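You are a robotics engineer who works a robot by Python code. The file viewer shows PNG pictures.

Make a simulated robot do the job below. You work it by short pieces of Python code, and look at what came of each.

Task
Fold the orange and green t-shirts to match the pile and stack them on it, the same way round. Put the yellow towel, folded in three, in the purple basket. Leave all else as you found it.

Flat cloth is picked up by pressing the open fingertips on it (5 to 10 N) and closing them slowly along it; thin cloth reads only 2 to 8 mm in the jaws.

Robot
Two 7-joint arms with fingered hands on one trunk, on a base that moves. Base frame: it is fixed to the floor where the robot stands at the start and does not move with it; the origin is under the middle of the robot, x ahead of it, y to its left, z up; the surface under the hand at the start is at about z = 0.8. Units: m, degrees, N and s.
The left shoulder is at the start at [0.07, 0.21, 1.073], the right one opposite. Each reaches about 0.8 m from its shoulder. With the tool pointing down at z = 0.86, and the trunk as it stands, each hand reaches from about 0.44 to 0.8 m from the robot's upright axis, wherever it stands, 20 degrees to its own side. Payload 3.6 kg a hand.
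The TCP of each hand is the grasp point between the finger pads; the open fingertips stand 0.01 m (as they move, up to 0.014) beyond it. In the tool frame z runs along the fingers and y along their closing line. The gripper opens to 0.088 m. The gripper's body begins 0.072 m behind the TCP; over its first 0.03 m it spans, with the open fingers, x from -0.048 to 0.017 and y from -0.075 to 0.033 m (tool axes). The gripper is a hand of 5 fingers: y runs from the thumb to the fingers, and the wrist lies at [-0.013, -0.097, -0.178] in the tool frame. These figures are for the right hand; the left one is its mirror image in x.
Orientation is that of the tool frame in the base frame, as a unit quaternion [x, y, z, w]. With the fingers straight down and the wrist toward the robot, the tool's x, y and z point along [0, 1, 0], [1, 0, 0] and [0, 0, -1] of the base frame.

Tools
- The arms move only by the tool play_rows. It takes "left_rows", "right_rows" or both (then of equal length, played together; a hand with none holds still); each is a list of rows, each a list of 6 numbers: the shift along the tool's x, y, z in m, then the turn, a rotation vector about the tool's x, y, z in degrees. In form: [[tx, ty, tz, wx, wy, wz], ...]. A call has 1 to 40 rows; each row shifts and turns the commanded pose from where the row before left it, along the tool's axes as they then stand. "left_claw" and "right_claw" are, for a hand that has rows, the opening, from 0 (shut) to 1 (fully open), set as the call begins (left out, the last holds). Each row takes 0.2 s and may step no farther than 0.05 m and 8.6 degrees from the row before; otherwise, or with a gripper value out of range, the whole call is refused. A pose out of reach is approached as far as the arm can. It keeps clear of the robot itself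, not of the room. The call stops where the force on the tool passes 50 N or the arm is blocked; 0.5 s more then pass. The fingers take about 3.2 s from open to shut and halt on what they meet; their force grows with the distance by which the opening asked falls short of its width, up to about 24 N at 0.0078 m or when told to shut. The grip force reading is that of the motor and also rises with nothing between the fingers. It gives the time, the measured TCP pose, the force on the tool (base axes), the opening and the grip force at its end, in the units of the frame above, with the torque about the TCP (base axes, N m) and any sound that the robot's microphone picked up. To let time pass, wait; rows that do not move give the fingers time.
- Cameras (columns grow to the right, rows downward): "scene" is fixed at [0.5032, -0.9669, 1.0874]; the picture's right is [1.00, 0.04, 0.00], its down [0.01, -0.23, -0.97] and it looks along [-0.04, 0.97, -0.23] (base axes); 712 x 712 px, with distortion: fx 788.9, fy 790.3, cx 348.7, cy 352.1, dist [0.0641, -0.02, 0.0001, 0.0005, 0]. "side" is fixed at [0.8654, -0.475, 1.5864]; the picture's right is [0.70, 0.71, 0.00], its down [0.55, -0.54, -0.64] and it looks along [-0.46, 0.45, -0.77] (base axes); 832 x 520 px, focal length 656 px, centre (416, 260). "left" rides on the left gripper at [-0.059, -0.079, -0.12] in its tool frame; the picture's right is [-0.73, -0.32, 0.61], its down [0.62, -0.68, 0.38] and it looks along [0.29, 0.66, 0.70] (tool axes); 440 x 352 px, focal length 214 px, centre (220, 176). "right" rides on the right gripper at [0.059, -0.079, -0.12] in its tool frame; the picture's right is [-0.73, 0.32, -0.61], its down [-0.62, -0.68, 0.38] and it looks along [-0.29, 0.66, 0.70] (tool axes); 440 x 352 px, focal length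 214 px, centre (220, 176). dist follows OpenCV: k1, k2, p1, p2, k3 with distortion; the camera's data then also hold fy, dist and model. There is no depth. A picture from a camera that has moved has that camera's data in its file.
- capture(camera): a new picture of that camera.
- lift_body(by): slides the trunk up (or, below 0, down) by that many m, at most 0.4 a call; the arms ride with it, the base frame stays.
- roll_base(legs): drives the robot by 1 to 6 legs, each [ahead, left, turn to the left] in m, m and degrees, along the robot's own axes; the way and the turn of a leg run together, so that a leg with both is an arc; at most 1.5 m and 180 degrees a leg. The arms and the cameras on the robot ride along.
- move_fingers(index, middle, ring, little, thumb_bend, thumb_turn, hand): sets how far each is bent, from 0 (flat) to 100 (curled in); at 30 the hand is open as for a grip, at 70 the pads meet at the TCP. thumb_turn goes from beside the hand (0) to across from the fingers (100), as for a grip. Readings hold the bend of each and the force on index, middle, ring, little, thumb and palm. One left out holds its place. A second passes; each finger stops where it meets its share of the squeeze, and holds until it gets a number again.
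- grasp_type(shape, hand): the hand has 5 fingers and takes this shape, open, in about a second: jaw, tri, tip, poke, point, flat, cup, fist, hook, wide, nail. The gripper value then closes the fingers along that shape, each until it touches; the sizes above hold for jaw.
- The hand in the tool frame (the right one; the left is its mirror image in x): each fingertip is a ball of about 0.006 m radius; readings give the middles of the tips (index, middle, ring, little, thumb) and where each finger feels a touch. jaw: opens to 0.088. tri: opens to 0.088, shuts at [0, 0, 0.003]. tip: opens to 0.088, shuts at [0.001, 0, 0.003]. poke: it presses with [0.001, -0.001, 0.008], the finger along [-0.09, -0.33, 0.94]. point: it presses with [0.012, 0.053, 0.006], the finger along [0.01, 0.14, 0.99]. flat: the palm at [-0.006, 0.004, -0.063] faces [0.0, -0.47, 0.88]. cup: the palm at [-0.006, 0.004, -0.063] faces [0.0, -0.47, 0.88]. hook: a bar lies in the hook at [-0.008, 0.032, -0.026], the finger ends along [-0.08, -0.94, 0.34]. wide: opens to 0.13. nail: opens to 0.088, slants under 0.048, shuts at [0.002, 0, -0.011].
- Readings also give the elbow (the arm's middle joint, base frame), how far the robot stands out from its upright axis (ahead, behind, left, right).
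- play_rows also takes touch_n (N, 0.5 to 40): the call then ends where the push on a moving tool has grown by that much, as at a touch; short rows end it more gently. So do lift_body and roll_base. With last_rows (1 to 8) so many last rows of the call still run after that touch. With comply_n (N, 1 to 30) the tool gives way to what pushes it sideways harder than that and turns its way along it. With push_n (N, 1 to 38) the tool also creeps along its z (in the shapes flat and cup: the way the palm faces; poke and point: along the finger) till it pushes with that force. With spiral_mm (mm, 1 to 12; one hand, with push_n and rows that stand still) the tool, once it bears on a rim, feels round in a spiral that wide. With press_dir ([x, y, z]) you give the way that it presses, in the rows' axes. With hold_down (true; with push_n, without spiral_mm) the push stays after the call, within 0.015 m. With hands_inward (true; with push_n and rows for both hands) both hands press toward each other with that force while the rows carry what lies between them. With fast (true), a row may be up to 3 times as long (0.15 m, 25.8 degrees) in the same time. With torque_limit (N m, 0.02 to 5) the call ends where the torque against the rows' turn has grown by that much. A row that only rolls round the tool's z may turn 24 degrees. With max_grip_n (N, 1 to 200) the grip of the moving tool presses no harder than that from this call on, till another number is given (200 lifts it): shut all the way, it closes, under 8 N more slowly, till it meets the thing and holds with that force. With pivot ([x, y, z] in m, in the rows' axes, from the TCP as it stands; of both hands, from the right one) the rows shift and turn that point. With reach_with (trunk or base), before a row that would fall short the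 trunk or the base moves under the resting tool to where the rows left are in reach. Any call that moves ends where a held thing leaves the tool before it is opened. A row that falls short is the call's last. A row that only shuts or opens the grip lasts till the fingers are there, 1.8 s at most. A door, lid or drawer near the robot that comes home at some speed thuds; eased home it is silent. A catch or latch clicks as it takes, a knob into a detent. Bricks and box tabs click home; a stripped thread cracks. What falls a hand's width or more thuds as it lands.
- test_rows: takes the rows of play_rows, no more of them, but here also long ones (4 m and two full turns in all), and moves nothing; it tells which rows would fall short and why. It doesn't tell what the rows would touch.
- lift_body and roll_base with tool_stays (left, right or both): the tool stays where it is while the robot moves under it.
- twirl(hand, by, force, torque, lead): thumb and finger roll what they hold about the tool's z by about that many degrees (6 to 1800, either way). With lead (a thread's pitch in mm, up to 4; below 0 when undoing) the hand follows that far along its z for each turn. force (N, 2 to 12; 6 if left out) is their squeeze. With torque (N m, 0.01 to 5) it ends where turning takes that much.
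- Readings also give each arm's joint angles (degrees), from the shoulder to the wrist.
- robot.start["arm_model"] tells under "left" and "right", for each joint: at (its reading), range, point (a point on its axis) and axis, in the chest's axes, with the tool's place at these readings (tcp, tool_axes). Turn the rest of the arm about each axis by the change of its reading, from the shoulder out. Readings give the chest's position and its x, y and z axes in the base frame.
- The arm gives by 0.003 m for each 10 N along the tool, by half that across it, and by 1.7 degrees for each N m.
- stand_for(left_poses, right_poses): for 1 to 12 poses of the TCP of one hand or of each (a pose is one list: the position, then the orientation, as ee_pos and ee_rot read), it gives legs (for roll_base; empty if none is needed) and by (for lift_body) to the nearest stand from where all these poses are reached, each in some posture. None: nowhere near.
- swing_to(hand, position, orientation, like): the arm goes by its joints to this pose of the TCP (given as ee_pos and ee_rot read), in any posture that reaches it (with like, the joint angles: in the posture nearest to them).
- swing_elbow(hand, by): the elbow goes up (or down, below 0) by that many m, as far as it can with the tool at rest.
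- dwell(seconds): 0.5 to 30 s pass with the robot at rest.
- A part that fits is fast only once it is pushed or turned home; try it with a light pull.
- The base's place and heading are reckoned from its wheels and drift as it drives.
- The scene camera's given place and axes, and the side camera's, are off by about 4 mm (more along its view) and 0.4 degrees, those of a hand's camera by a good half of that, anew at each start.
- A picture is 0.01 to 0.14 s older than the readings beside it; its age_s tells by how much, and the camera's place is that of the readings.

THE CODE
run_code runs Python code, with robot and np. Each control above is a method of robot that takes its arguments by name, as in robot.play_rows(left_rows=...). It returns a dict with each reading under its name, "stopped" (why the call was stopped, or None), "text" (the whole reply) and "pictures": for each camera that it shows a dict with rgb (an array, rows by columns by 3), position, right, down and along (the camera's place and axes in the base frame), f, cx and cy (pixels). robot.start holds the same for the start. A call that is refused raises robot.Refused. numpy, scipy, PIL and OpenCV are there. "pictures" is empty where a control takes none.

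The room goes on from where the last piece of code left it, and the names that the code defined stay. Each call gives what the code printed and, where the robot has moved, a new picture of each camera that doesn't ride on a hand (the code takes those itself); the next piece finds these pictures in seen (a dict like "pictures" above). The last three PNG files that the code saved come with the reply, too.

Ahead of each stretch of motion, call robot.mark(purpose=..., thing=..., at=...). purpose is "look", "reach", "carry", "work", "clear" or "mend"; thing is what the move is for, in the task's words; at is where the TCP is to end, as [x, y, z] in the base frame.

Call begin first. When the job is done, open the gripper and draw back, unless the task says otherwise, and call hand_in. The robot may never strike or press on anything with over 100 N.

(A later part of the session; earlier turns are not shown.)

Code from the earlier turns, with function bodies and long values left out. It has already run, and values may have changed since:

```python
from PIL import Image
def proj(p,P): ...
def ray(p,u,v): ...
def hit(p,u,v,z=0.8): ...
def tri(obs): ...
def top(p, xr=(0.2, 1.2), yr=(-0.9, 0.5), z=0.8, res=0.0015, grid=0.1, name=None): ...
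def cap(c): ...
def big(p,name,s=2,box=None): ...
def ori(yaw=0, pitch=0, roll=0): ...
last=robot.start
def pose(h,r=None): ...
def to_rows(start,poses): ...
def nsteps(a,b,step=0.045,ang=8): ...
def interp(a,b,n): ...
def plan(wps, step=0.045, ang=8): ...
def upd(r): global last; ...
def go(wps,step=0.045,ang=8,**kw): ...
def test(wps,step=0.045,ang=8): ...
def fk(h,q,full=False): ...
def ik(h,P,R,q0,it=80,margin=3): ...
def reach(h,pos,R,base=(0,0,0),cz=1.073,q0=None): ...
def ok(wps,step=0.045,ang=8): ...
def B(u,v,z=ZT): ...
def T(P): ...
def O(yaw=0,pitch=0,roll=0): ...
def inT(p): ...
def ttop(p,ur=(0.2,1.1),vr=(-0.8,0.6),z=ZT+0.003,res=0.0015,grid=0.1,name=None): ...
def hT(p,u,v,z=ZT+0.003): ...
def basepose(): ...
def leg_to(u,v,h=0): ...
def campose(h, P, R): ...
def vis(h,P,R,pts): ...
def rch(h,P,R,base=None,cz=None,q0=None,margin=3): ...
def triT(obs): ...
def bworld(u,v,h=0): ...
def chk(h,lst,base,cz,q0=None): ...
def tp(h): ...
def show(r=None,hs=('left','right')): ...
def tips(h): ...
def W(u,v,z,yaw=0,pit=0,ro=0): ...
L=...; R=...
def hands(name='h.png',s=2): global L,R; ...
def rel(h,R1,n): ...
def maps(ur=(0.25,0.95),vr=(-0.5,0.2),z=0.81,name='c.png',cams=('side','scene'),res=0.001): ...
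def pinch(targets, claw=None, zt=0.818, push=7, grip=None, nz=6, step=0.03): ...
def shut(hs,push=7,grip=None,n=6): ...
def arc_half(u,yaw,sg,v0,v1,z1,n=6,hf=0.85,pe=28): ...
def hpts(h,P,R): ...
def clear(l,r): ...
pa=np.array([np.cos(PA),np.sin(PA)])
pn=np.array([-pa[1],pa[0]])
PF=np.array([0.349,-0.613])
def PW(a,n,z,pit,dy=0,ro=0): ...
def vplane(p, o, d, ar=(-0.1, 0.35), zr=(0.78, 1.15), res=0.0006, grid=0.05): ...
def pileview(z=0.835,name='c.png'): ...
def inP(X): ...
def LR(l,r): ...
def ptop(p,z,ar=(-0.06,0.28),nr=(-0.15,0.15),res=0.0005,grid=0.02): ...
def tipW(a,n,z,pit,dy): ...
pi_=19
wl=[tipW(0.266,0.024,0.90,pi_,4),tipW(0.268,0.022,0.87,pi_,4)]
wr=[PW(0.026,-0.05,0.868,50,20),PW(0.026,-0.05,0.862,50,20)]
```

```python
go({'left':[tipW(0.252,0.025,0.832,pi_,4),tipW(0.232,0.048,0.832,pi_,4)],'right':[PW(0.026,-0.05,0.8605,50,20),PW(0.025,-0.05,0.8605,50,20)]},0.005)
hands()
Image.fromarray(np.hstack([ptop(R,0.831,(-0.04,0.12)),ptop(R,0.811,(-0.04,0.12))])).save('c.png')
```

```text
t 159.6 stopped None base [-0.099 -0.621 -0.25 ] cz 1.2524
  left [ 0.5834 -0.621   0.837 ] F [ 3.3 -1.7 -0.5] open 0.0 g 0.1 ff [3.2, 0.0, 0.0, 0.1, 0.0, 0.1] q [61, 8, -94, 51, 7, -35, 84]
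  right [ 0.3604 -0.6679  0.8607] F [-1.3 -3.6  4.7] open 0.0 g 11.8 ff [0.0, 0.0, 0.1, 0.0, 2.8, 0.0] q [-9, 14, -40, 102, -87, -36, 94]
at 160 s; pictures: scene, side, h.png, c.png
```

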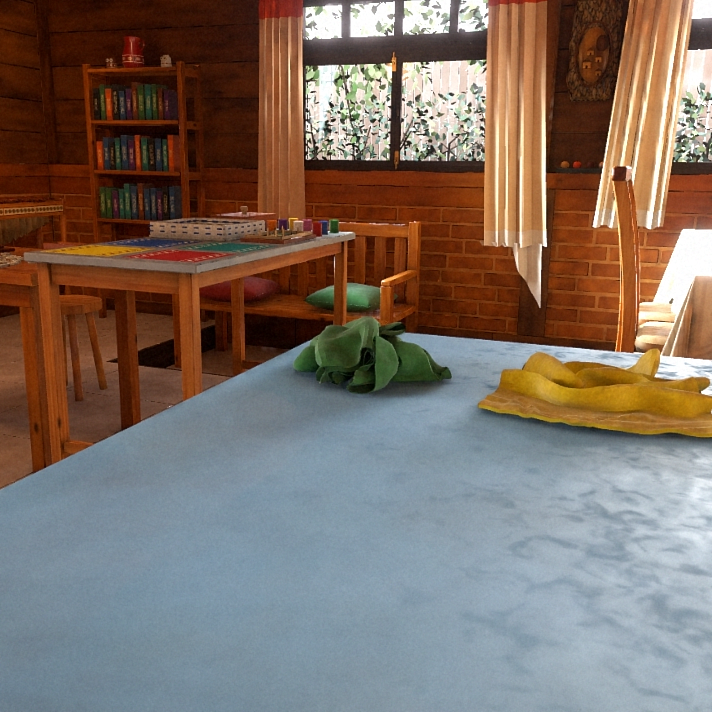

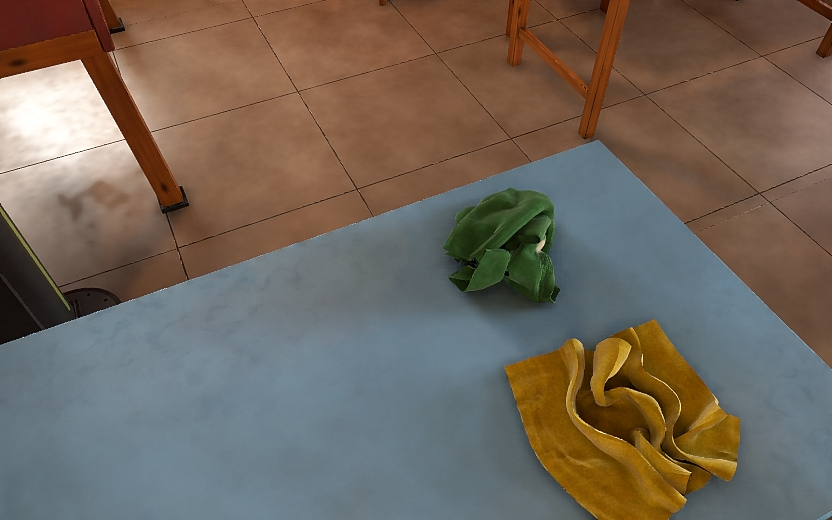

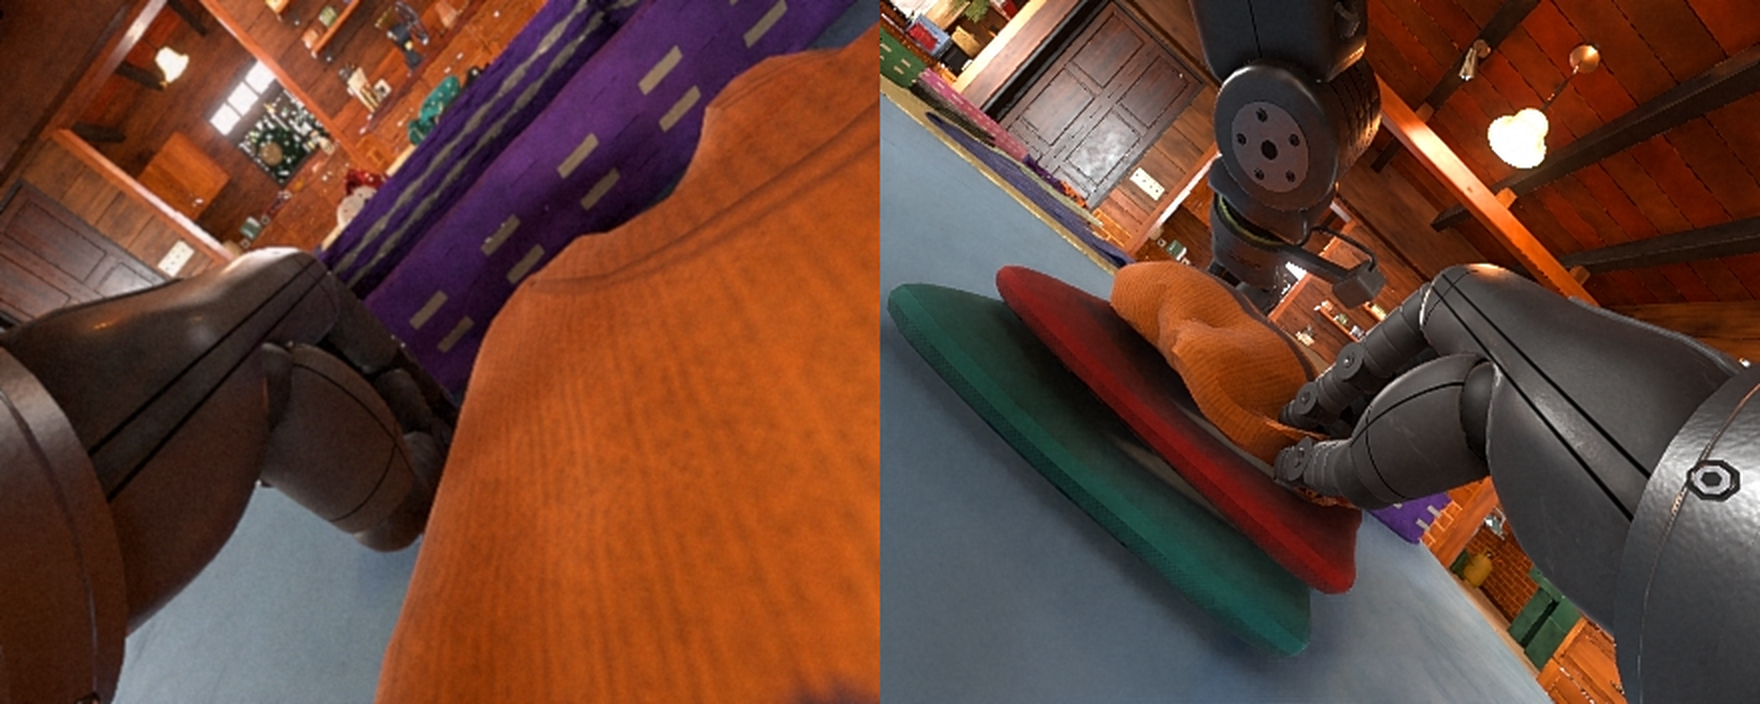

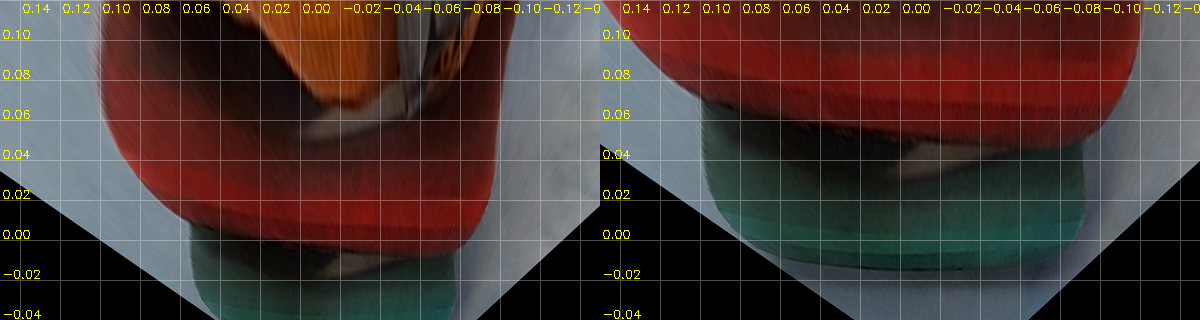

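```python
go({'left':[tipW(0.225,0.06,0.832,pi_,4),tipW(0.214,0.07,0.832,pi_,4)],'right':[PW(0.023,-0.05,0.8625,50,20),PW(0.014,-0.05,0.868,50,20)]},0.004)
hands()
Image.fromarray(np.hstack([ptop(R,0.831,(-0.04,0.12)),ptop(R,0.811,(-0.04,0.12))])).save('c.png')
```

```text
t 164.3 stopped None base [-0.099 -0.621 -0.25 ] cz 1.2524
  left [ 0.5733 -0.5971  0.833 ] F [ 0.6 -1.5 -0.2] open 0.0 g 0.0 ff [0.3, 0.1, 0.1, 0.0, 0.4, 0.0] q [60, 13, -94, 58, 5, -36, 84]
  right [ 0.3505 -0.6644  0.8668] F [-0.3 -3.4  1.7] open 0.0 g 5.3 ff [0.2, 0.0, 0.0, 0.0, 0.0, 0.0] q [-11, 14, -41, 104, -85, -36, 90]
at 164 s; pictures: scene, side, h.png, c.png
```

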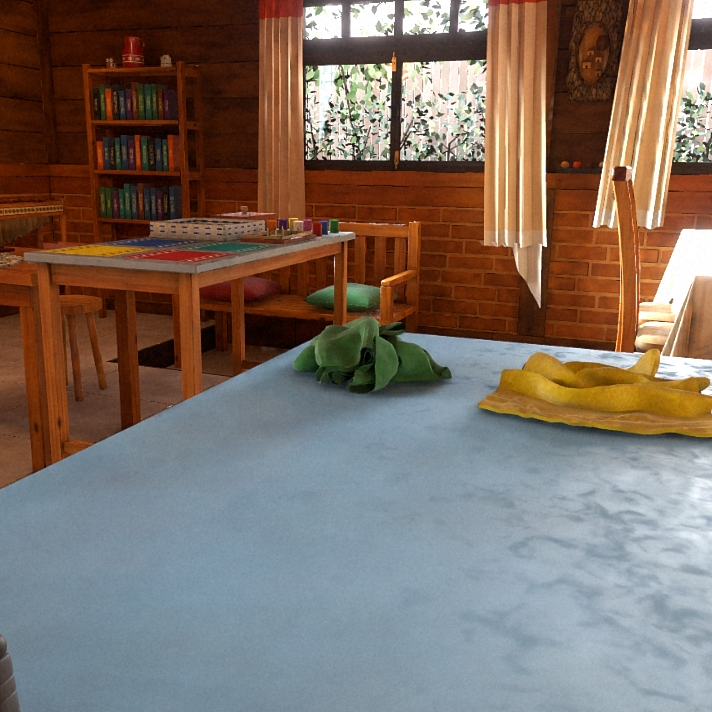

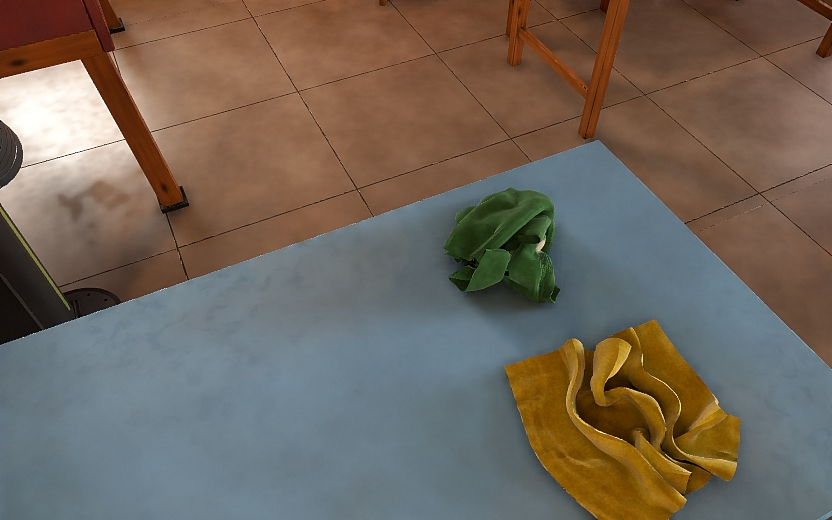

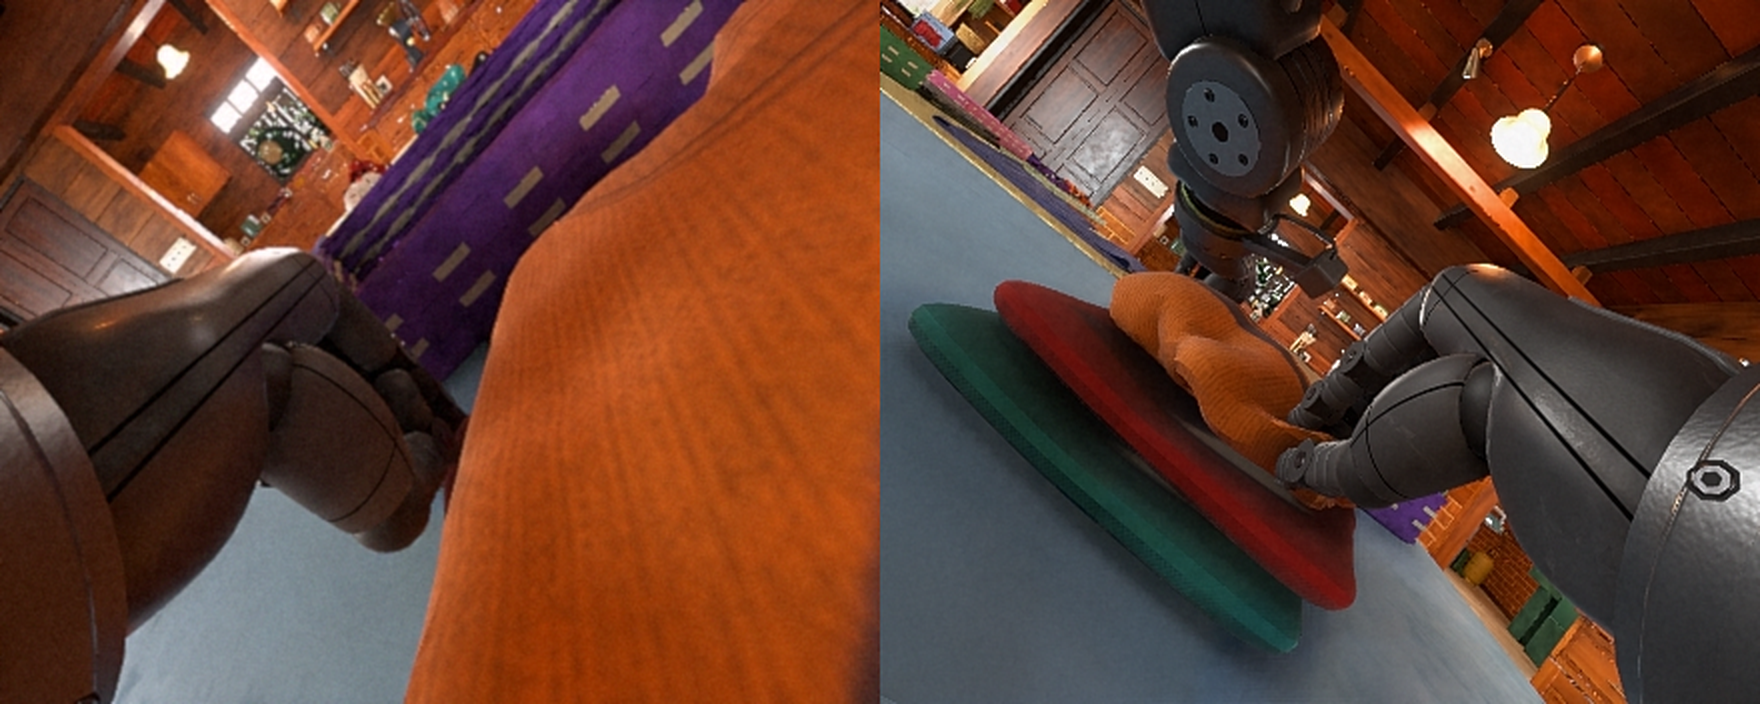

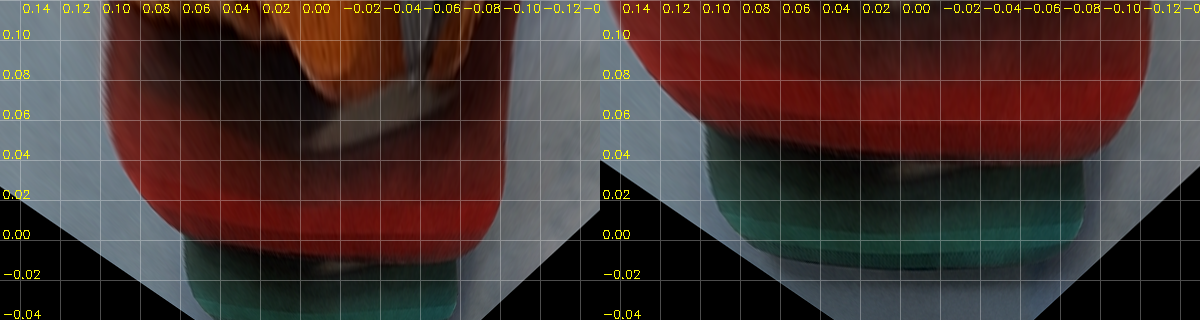

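```python
go({'left':[tipW(0.208,0.073,0.832,pi_,4)]},0.003)
wl=[tipW(0.222,0.085,0.86,pi_,4),PW(0.16,0.12,0.93,22,-8),PW(0.03,0.11,0.95,35,-20)]
wr=[PW(0.014,-0.05,0.87,50,20),PW(0.018,-0.05,0.885,50,20),PW(0.022,-0.05,0.90,50,20)]
if ok({'left':wl,'right':wr},0.035):
    go({'left':wl,'right':wr},0.035)
    upd(robot.grasp_type(shape='jaw',hand='left'))
    hands()
```

```text
t 165.3 stopped None base [-0.099 -0.621 -0.25 ] cz 1.2524
  left [ 0.5675 -0.5934  0.8344] F [ 1.4 -1.6 -1.8] open 0.0 g 0.1 ff [0.7, 0.0, 0.0, 0.0, 0.1, 0.1] q [60, 15, -94, 61, 5, -37, 84]
t 167.5 stopped None base [-0.099 -0.621 -0.25 ] cz 1.2514
  left [ 0.4054 -0.5142  0.9501] F [ 1.6 -2.3 -1. ] open 0.0 g 0.0 ff [0.0, 0.0, 0.1, 0.1, 0.1, 0.0] q [49, 59, -84, 119, -23, -28, 88]
  right [ 0.3574 -0.6664  0.9006] F [-0.2 -2.8  0.8] open 0.0 g 5.1 ff [0.0, 0.0, 0.1, 0.1, 0.0, 0.0] q [-11, 14, -39, 111, -76, -36, 80]
at 169 s; pictures: scene, side, h.png
```

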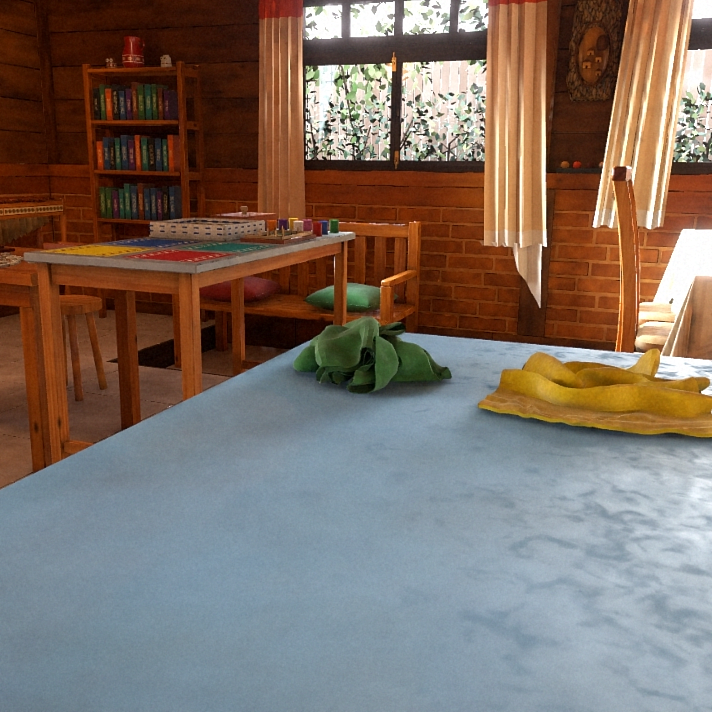

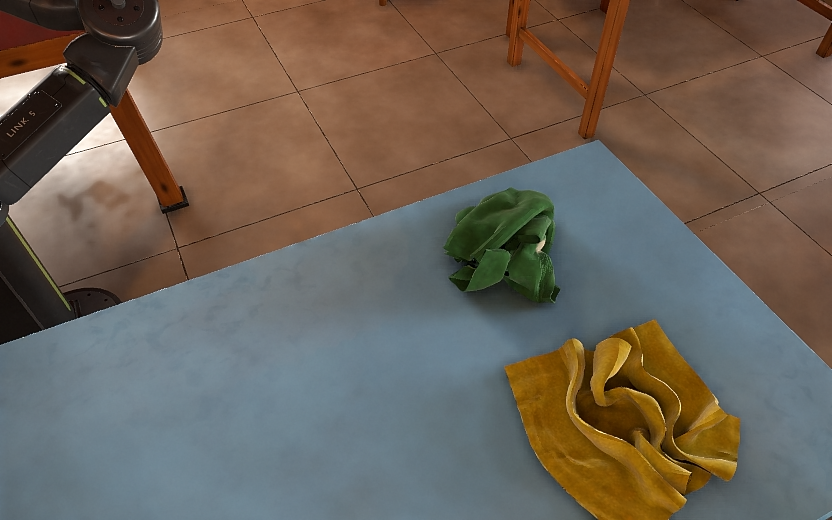

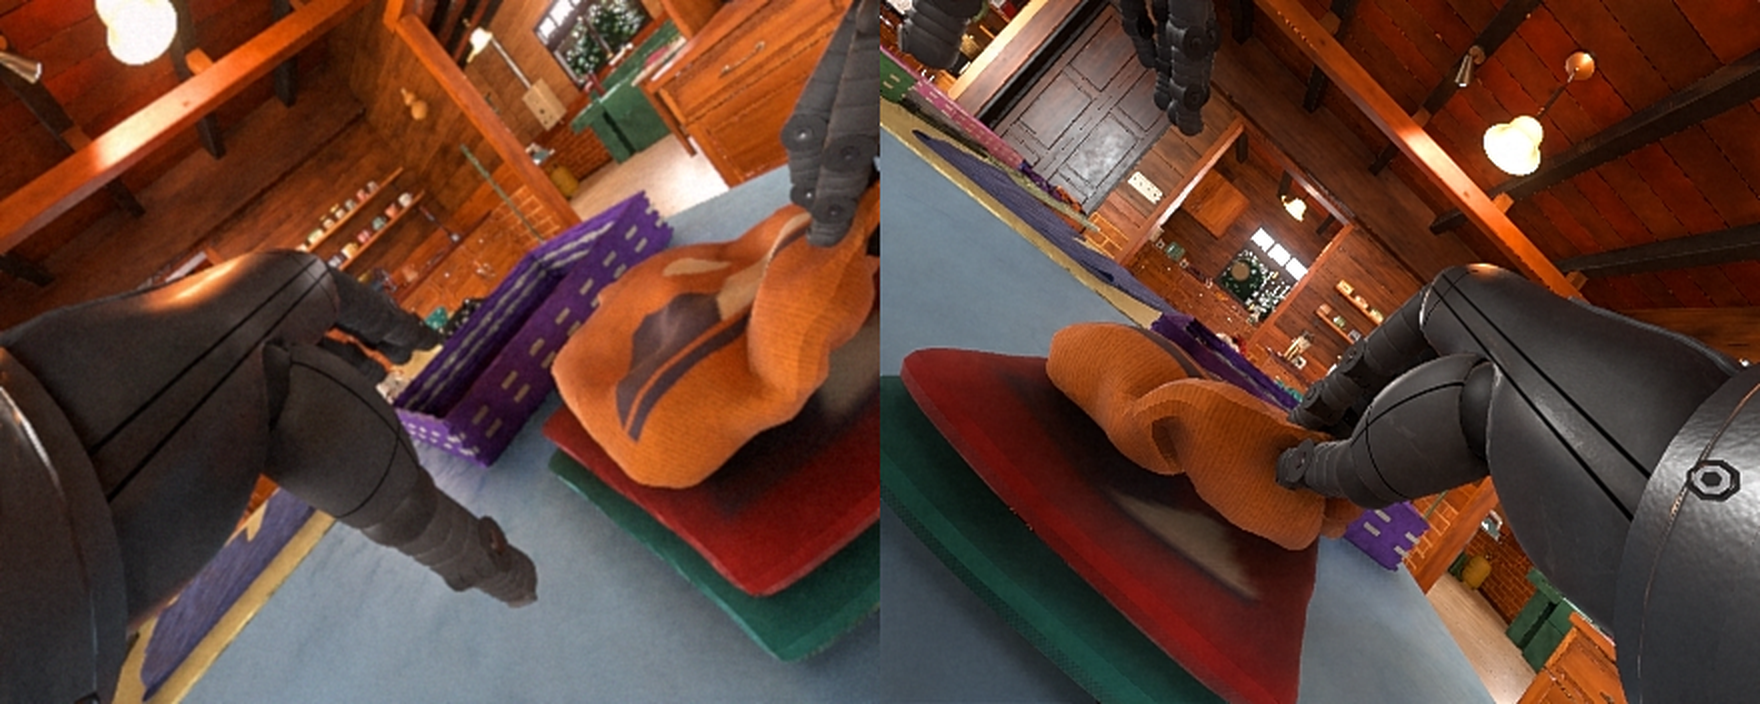

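```python
for nm,l,r in [('oL',(655,486),(1048,365)),('dent',(795,400),(1160,470)),('redL',(758,594),(905,362))]:
    X,e=LR(l,r);print(nm,inP(X),e)
Image.fromarray(np.hstack([ptop(L,0.86,(-0.04,0.26)),ptop(R,0.86,(-0.04,0.26))])).save('c.png')
```

```text
oL [0.0668 0.0622 0.8418] [0.0006 0.0006]
dent [ 0.0477 -0.0104  0.8419] [0.0046 0.0046]
redL [0.0104 0.0725 0.8306] [0.0014 0.0014]
at 169 s; pictures: c.png
```

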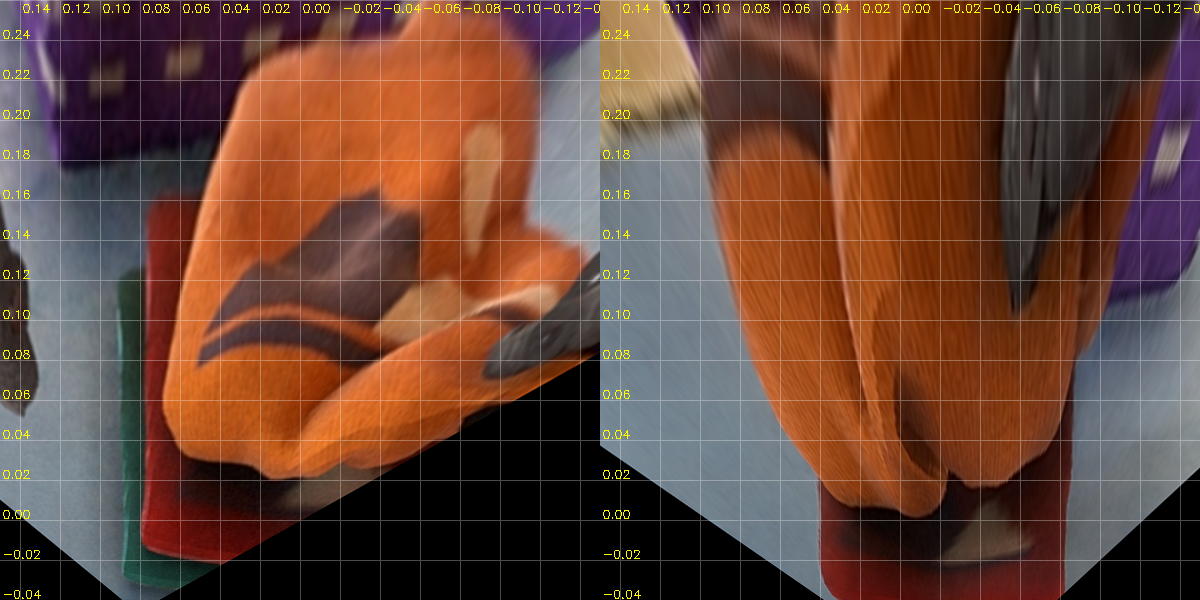

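```python
wl=[PW(0.045,0.06,0.905,27,-20),PW(0.057,0.046,0.867,25,-20)]
print(clear(wl[-1],pose('right')))
if ok({'left':wl},0.02):
    robot.mark(purpose='mend',thing='orange t-shirt, pleated on the pile',at=list(wl[-1][0]))
    go({'left':wl},0.015,left_claw=0.58)
    print([inP(t) for t in tips('left')])
    go({'left':[PW(0.06,0.046,0.858,25,-20)]},0.001,left_claw=0,max_grip_n=16)
    print([inP(t) for t in tips('left')])
    hands()
```

```text
0.053
t 175.0 stopped None base [-0.099 -0.621 -0.25 ] cz 1.2512
  left [ 0.4161 -0.5838  0.8678] F [ 0.1 -2.1 -0.8] open 0.0506 g 0.1 ff [0.1, 0.0, 0.0, 0.0, 0.1, 0.1] q [53, 41, -93, 104, -14, -34, 83]
[array([0.0848, 0.0304, 0.8784]), array([0.0879, 0.0436, 0.8787]), array([0.0923, 0.057 , 0.882 ]), array([0.0944, 0.0697, 0.8913]), array([0.0315, 0.0548, 0.8519])]
t 177.9 stopped None base [-0.099 -0.621 -0.25 ] cz 1.2513
  left [ 0.4191 -0.583   0.8592] F [ 1.8 -2.3  3.4] open 0.0 g 15.8 ff [0.1, 0.1, 0.1, 0.0, 0.1, 0.0] q [51, 40, -93, 102, -15, -33, 83]
[array([0.0633, 0.038 , 0.8574]), array([0.069 , 0.0524, 0.8564]), array([0.0675, 0.0684, 0.8581]), array([0.0698, 0.0818, 0.8685]), array([0.0523, 0.048 , 0.8509])]
at 179 s; pictures: scene, side, h.png
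```

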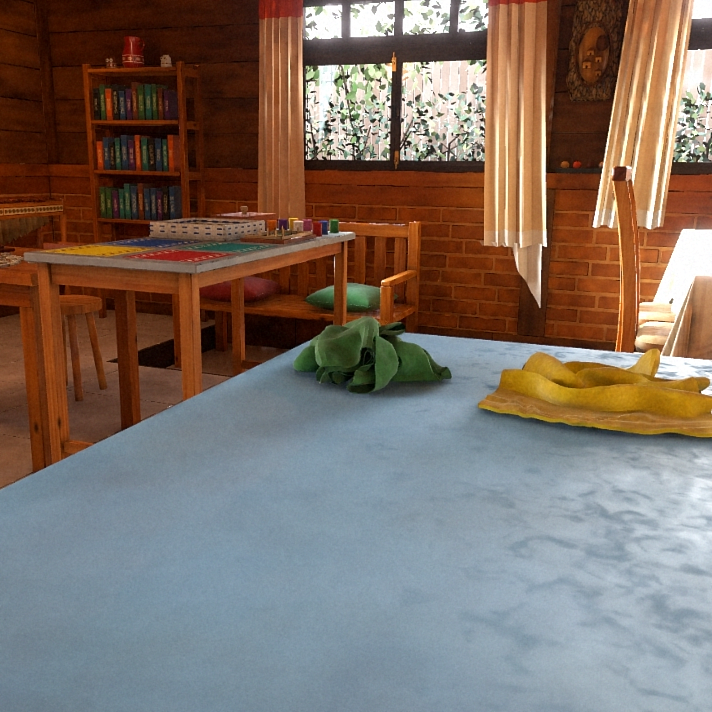

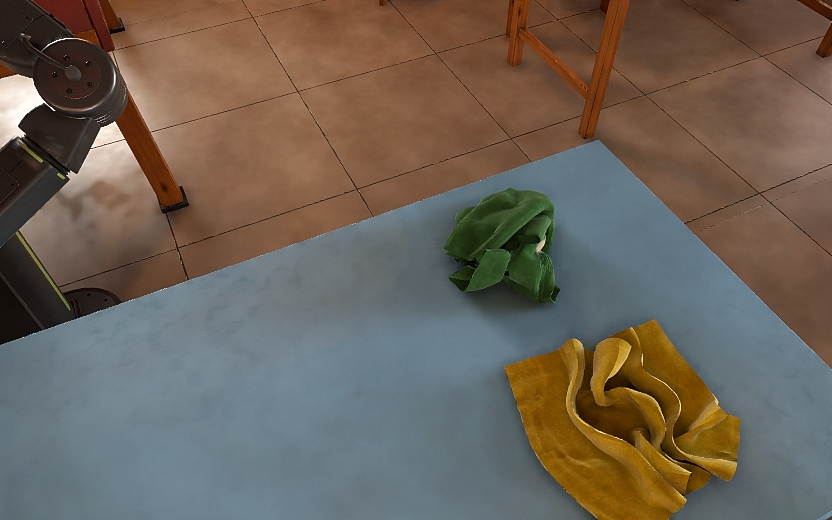

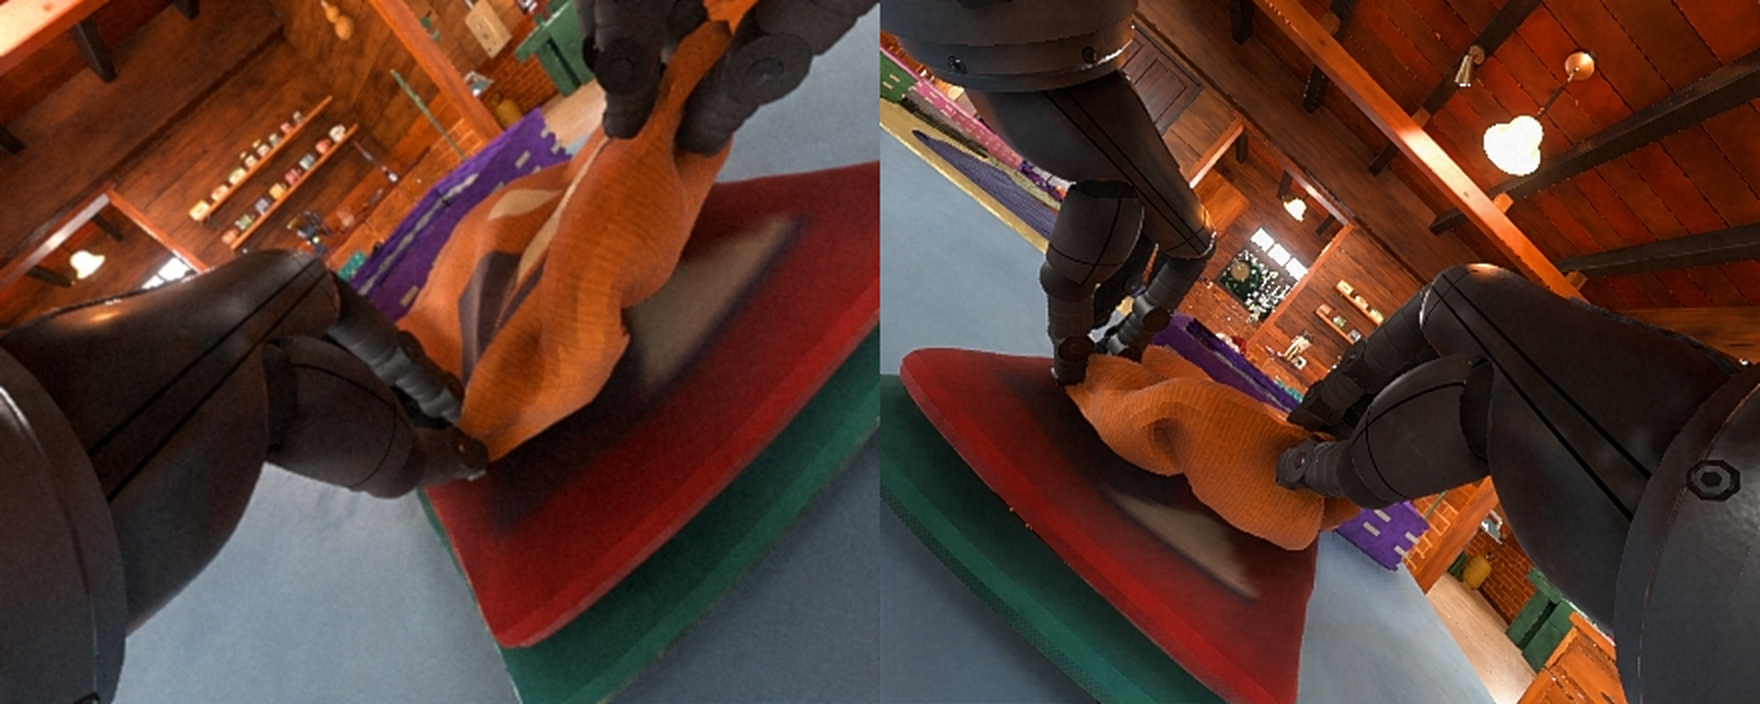

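```python
hl=[PW(0.055,0.055,0.905,28,-20),PW(0.08,0.063,0.96,30,-20),PW(0.14,0.066,1.04,30,-20),PW(0.19,0.066,1.10,28,-20)]
hr=[PW(0.04,-0.055,0.915,45,20),PW(0.075,-0.063,0.96,40,20),PW(0.14,-0.066,1.04,34,20),PW(0.19,-0.066,1.10,30,20)]
if ok({'left':hl,'right':hr},0.03):
    go({'left':hl,'right':hr},0.03,max_grip_n=16)
    hands()
```

```text
t 182.0 stopped None base [-0.099 -0.621 -0.25 ] cz 1.2512
  left [ 0.5503 -0.5999  1.0985] F [ 0.6 -4.2 -2.3] open 0.0 g 15.7 ff [0.0, 0.0, 0.1, 0.1, 0.1, 0.1] q [96, 34, -104, 94, 38, -27, 63]
  right [ 0.5153 -0.7243  1.1018] F [-0.6  0.5  0.1] open 0.0 g 16.3 ff [0.0, 0.0, 0.0, 0.0, 0.0, 0.1] q [37, 17, -29, 113, 2, -75, 30]
at 183 s; pictures: scene, side, h.png
```

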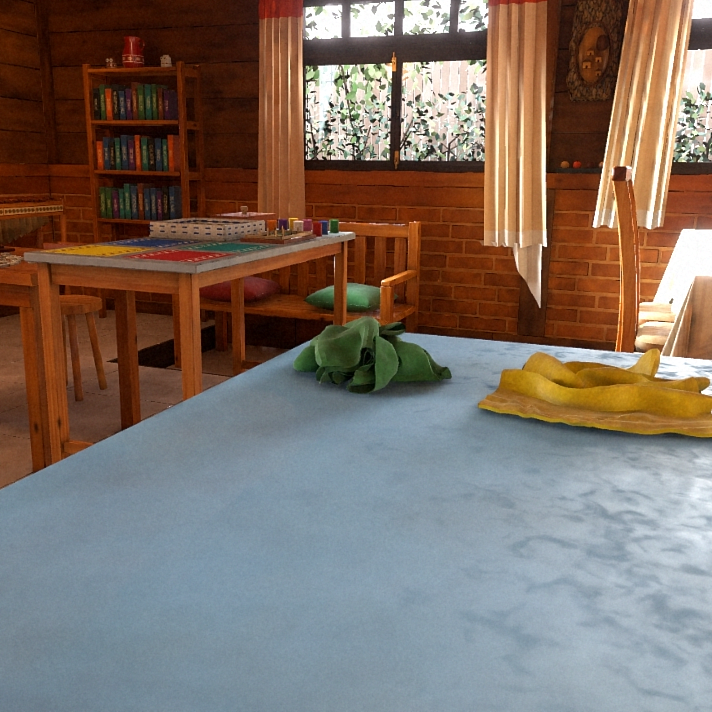

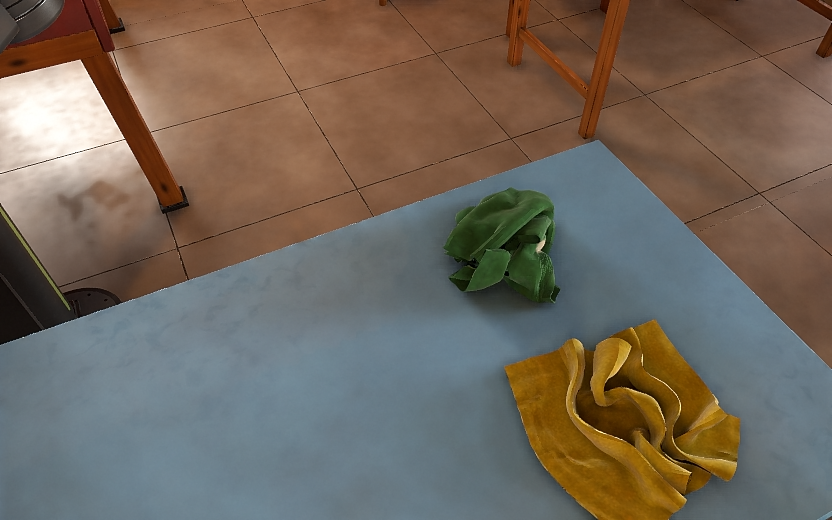

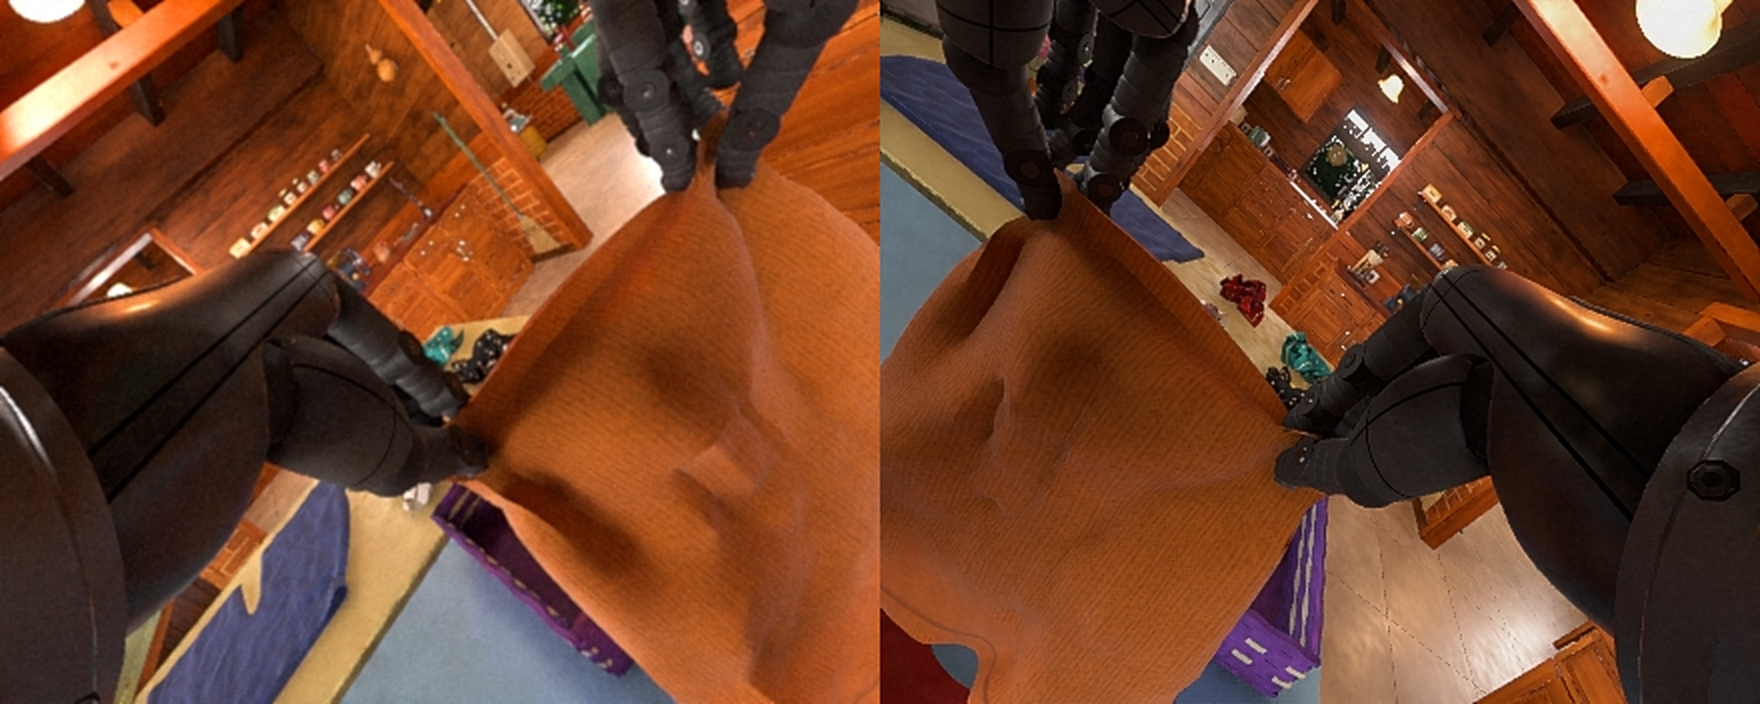

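```python
def hangview(a0,name='c.png',zr=(0.80,1.15)):
    Image.fromarray(np.hstack([vplane(p,PF+a0*pa,-pn,ar=(-0.16,0.16),zr=zr,res=0.0005,grid=0.05) for p in (L,R)])).save(name)
hangview(0.16)
for nm,l,r in [('crimp',(676,474),(985,410))]:
    X,e=LR(l,r);print(nm,inP(X),e)
```

```text
crimp [0.1693 0.0202 1.0282] [0.0038 0.0038]
at 183 s; pictures: c.png
```

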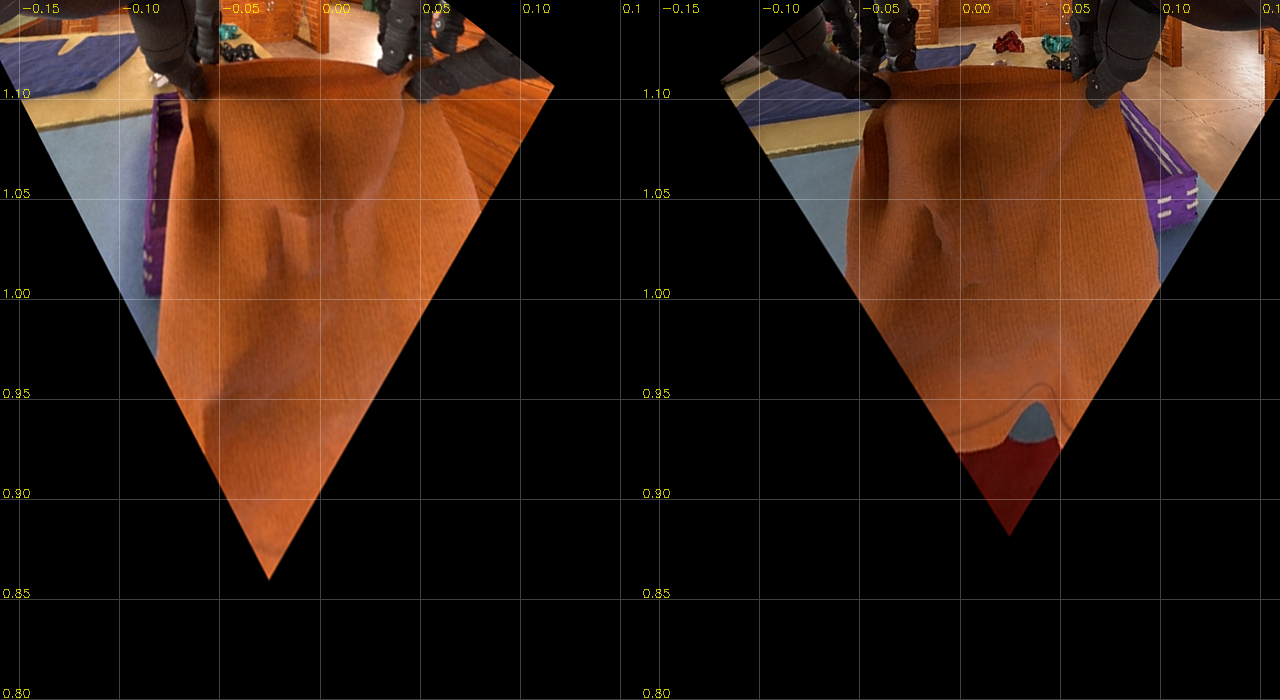

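```python
hl=[PW(0.185,0.065,1.125,28,-20)];hr=[PW(0.185,-0.065,1.125,30,20)]
if ok({'left':hl,'right':hr},0.03):
    go({'left':hl,'right':hr},0.03)
    upd(robot.roll_base(legs=[leg_to(-0.04,-0.27)]));show()
def W2(u,v,z,pit,sep=0.065,yaw=0,dy=20):
    c,s=np.cos(np.radians(yaw)),np.sin(np.radians(yaw))
    return {'left':W(u-s*sep,v+c*sep,z,yaw-dy,pit),'right':W(u+s*sep,v-c*sep,z,yaw+dy,pit)}
def seq(lst): return {h:[x[h] for x in lst] for h in ('left','right')}
w=seq([W2(0.63,-0.28,1.10,32)])
if ok(w,0.03): go(w,0.03)
def prof(v0,name='c.png',ur=(0.3,0.8),zr=(0.79,1.15)):
    Image.fromarray(vplane(cap('scene'),np.array([0,v0]),np.array([1,0]),ar=ur,zr=zr,res=0.0006)).save(name)
prof(-0.36)
```

```text
t 187.2 stopped None base [-0.099 -0.621 -0.25 ] cz 1.2512
  left [ 0.5444 -0.5969  1.1239] F [ 0.5 -4.4 -2.5] open 0.0 g 15.8 ff [0.1, 0.1, 0.1, 0.0, 0.0, 0.0] q [99, 36, -104, 97, 41, -28, 62]
  right [ 0.5121 -0.7233  1.1236] F [-0.2  0.6  0.7] open 0.0 g 16.0 ff [0.0, 0.1, 0.1, 0.0, 0.0, 0.1] q [39, 16, -29, 114, 3, -80, 30]
t 189.9 stopped None base [-0.041 -0.269 -0.35 ] cz 1.2512
  left [ 0.6019 -0.2458  1.124 ] F [-0.6 -4.1 -1.8] open 0.0 g 16.2 ff [0.1, 0.1, 0.1, 0.0, 0.0, 0.0] q [99, 36, -104, 97, 41, -28, 62]
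  right [ 0.5704 -0.372   1.1237] F [-0.5  0.9  0.6] open 0.0 g 16.0 ff [0.0, 0.0, 0.1, 0.0, 0.0, 0.0] q [40, 16, -29, 114, 3, -80, 30]
t 191.5 stopped None base [-0.036 -0.267 -0.25 ] cz 1.2512
  left [ 0.6307 -0.2132  1.0996] F [ 1.6 -4.8 -2. ] open 0.0 g 16.2 ff [0.0, 0.0, 0.0, 0.1, 0.0, 0.0] q [88, 36, -96, 96, 22, -42, 76]
  right [ 0.63   -0.3422  1.1005] F [-0.5  0.   0.6] open 0.0 g 16.0 ff [0.0, 0.0, 0.0, 0.0, 0.1, 0.1] q [44, 16, -30, 96, 19, -59, 17]
at 192 s; pictures: scene, side, c.png
```

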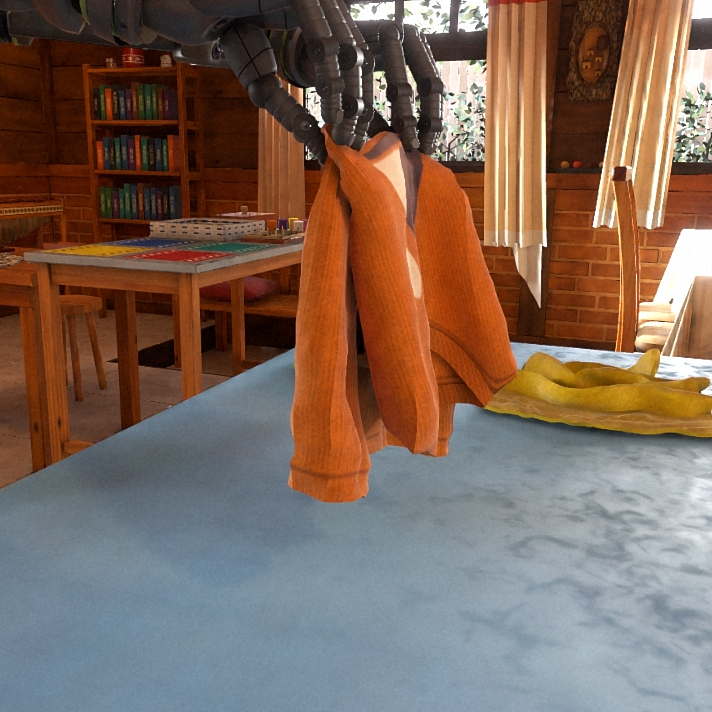

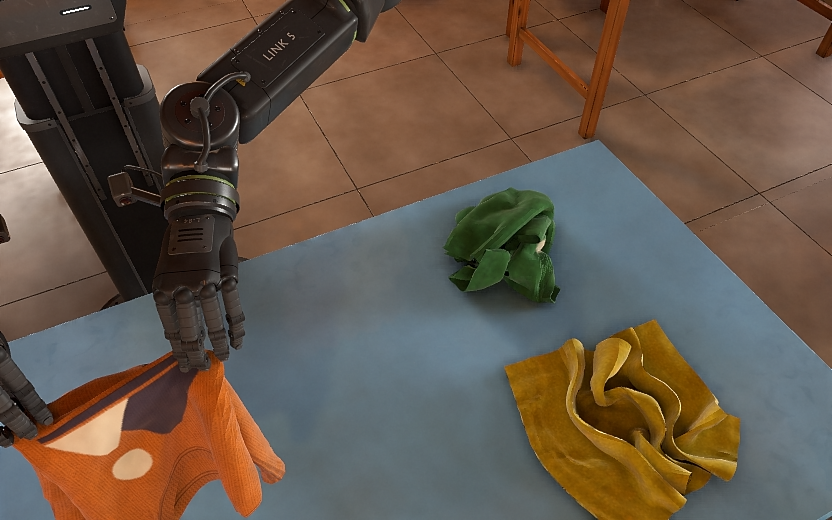

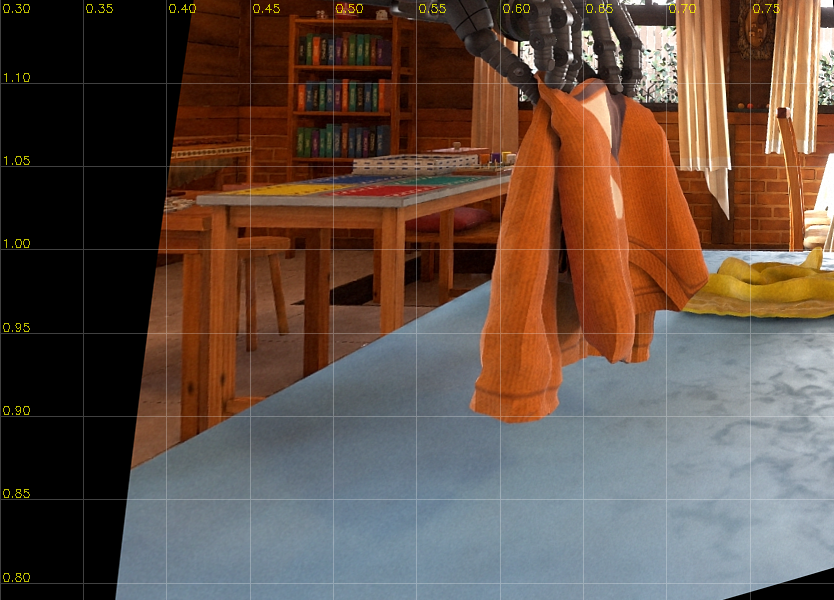

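```python
def W2(u,v,z,pit,sep=0.065,yaw=0,dy=20,dl=(0,0)):
    c,s=np.cos(np.radians(yaw)),np.sin(np.radians(yaw))
    return {'left':W(u-s*sep+dl[0],v+c*sep,z+dl[1],yaw-dy,pit),'right':W(u+s*sep,v-c*sep,z,yaw+dy,pit)}
p1=[W2(0.655,-0.27,1.03,34,dl=(0,0.022)),W2(0.61,-0.27,0.992,36,dl=(0,0.022)),W2(0.595,-0.27,0.958,38,dl=(0,0.02))]
p2=[W2(0.555,-0.27,0.94,42,dl=(-0.006,0.015)),W2(0.51,-0.27,0.90,46,dl=(-0.012,0.01)),W2(0.482,-0.27,0.86,48,dl=(-0.015,0.004)),W2(0.475,-0.27,0.84,48,dl=(-0.015,0))]
if ok(seq(p1+p2),0.02):
    go(seq(p1),0.02)
    prof(-0.35)
```

```text
t 196.1 stopped None base [-0.036 -0.267 -0.25 ] cz 1.2519
  left [ 0.5951 -0.2056  0.9782] F [ 1.4 -5.7 -2.3] open 0.0 g 15.8 ff [0.0, 0.0, 0.0, 0.0, 0.1, 0.0] q [64, 38, -90, 97, -16, -41, 93]
  right [ 0.5954 -0.3352  0.9576] F [0.  0.5 1.5] open 0.0 g 16.2 ff [0.1, 0.1, 0.0, 0.0, 0.0, 0.2] q [22, 15, -29, 94, 6, -32, 18]
at 196 s; pictures: scene, side, c.png
```

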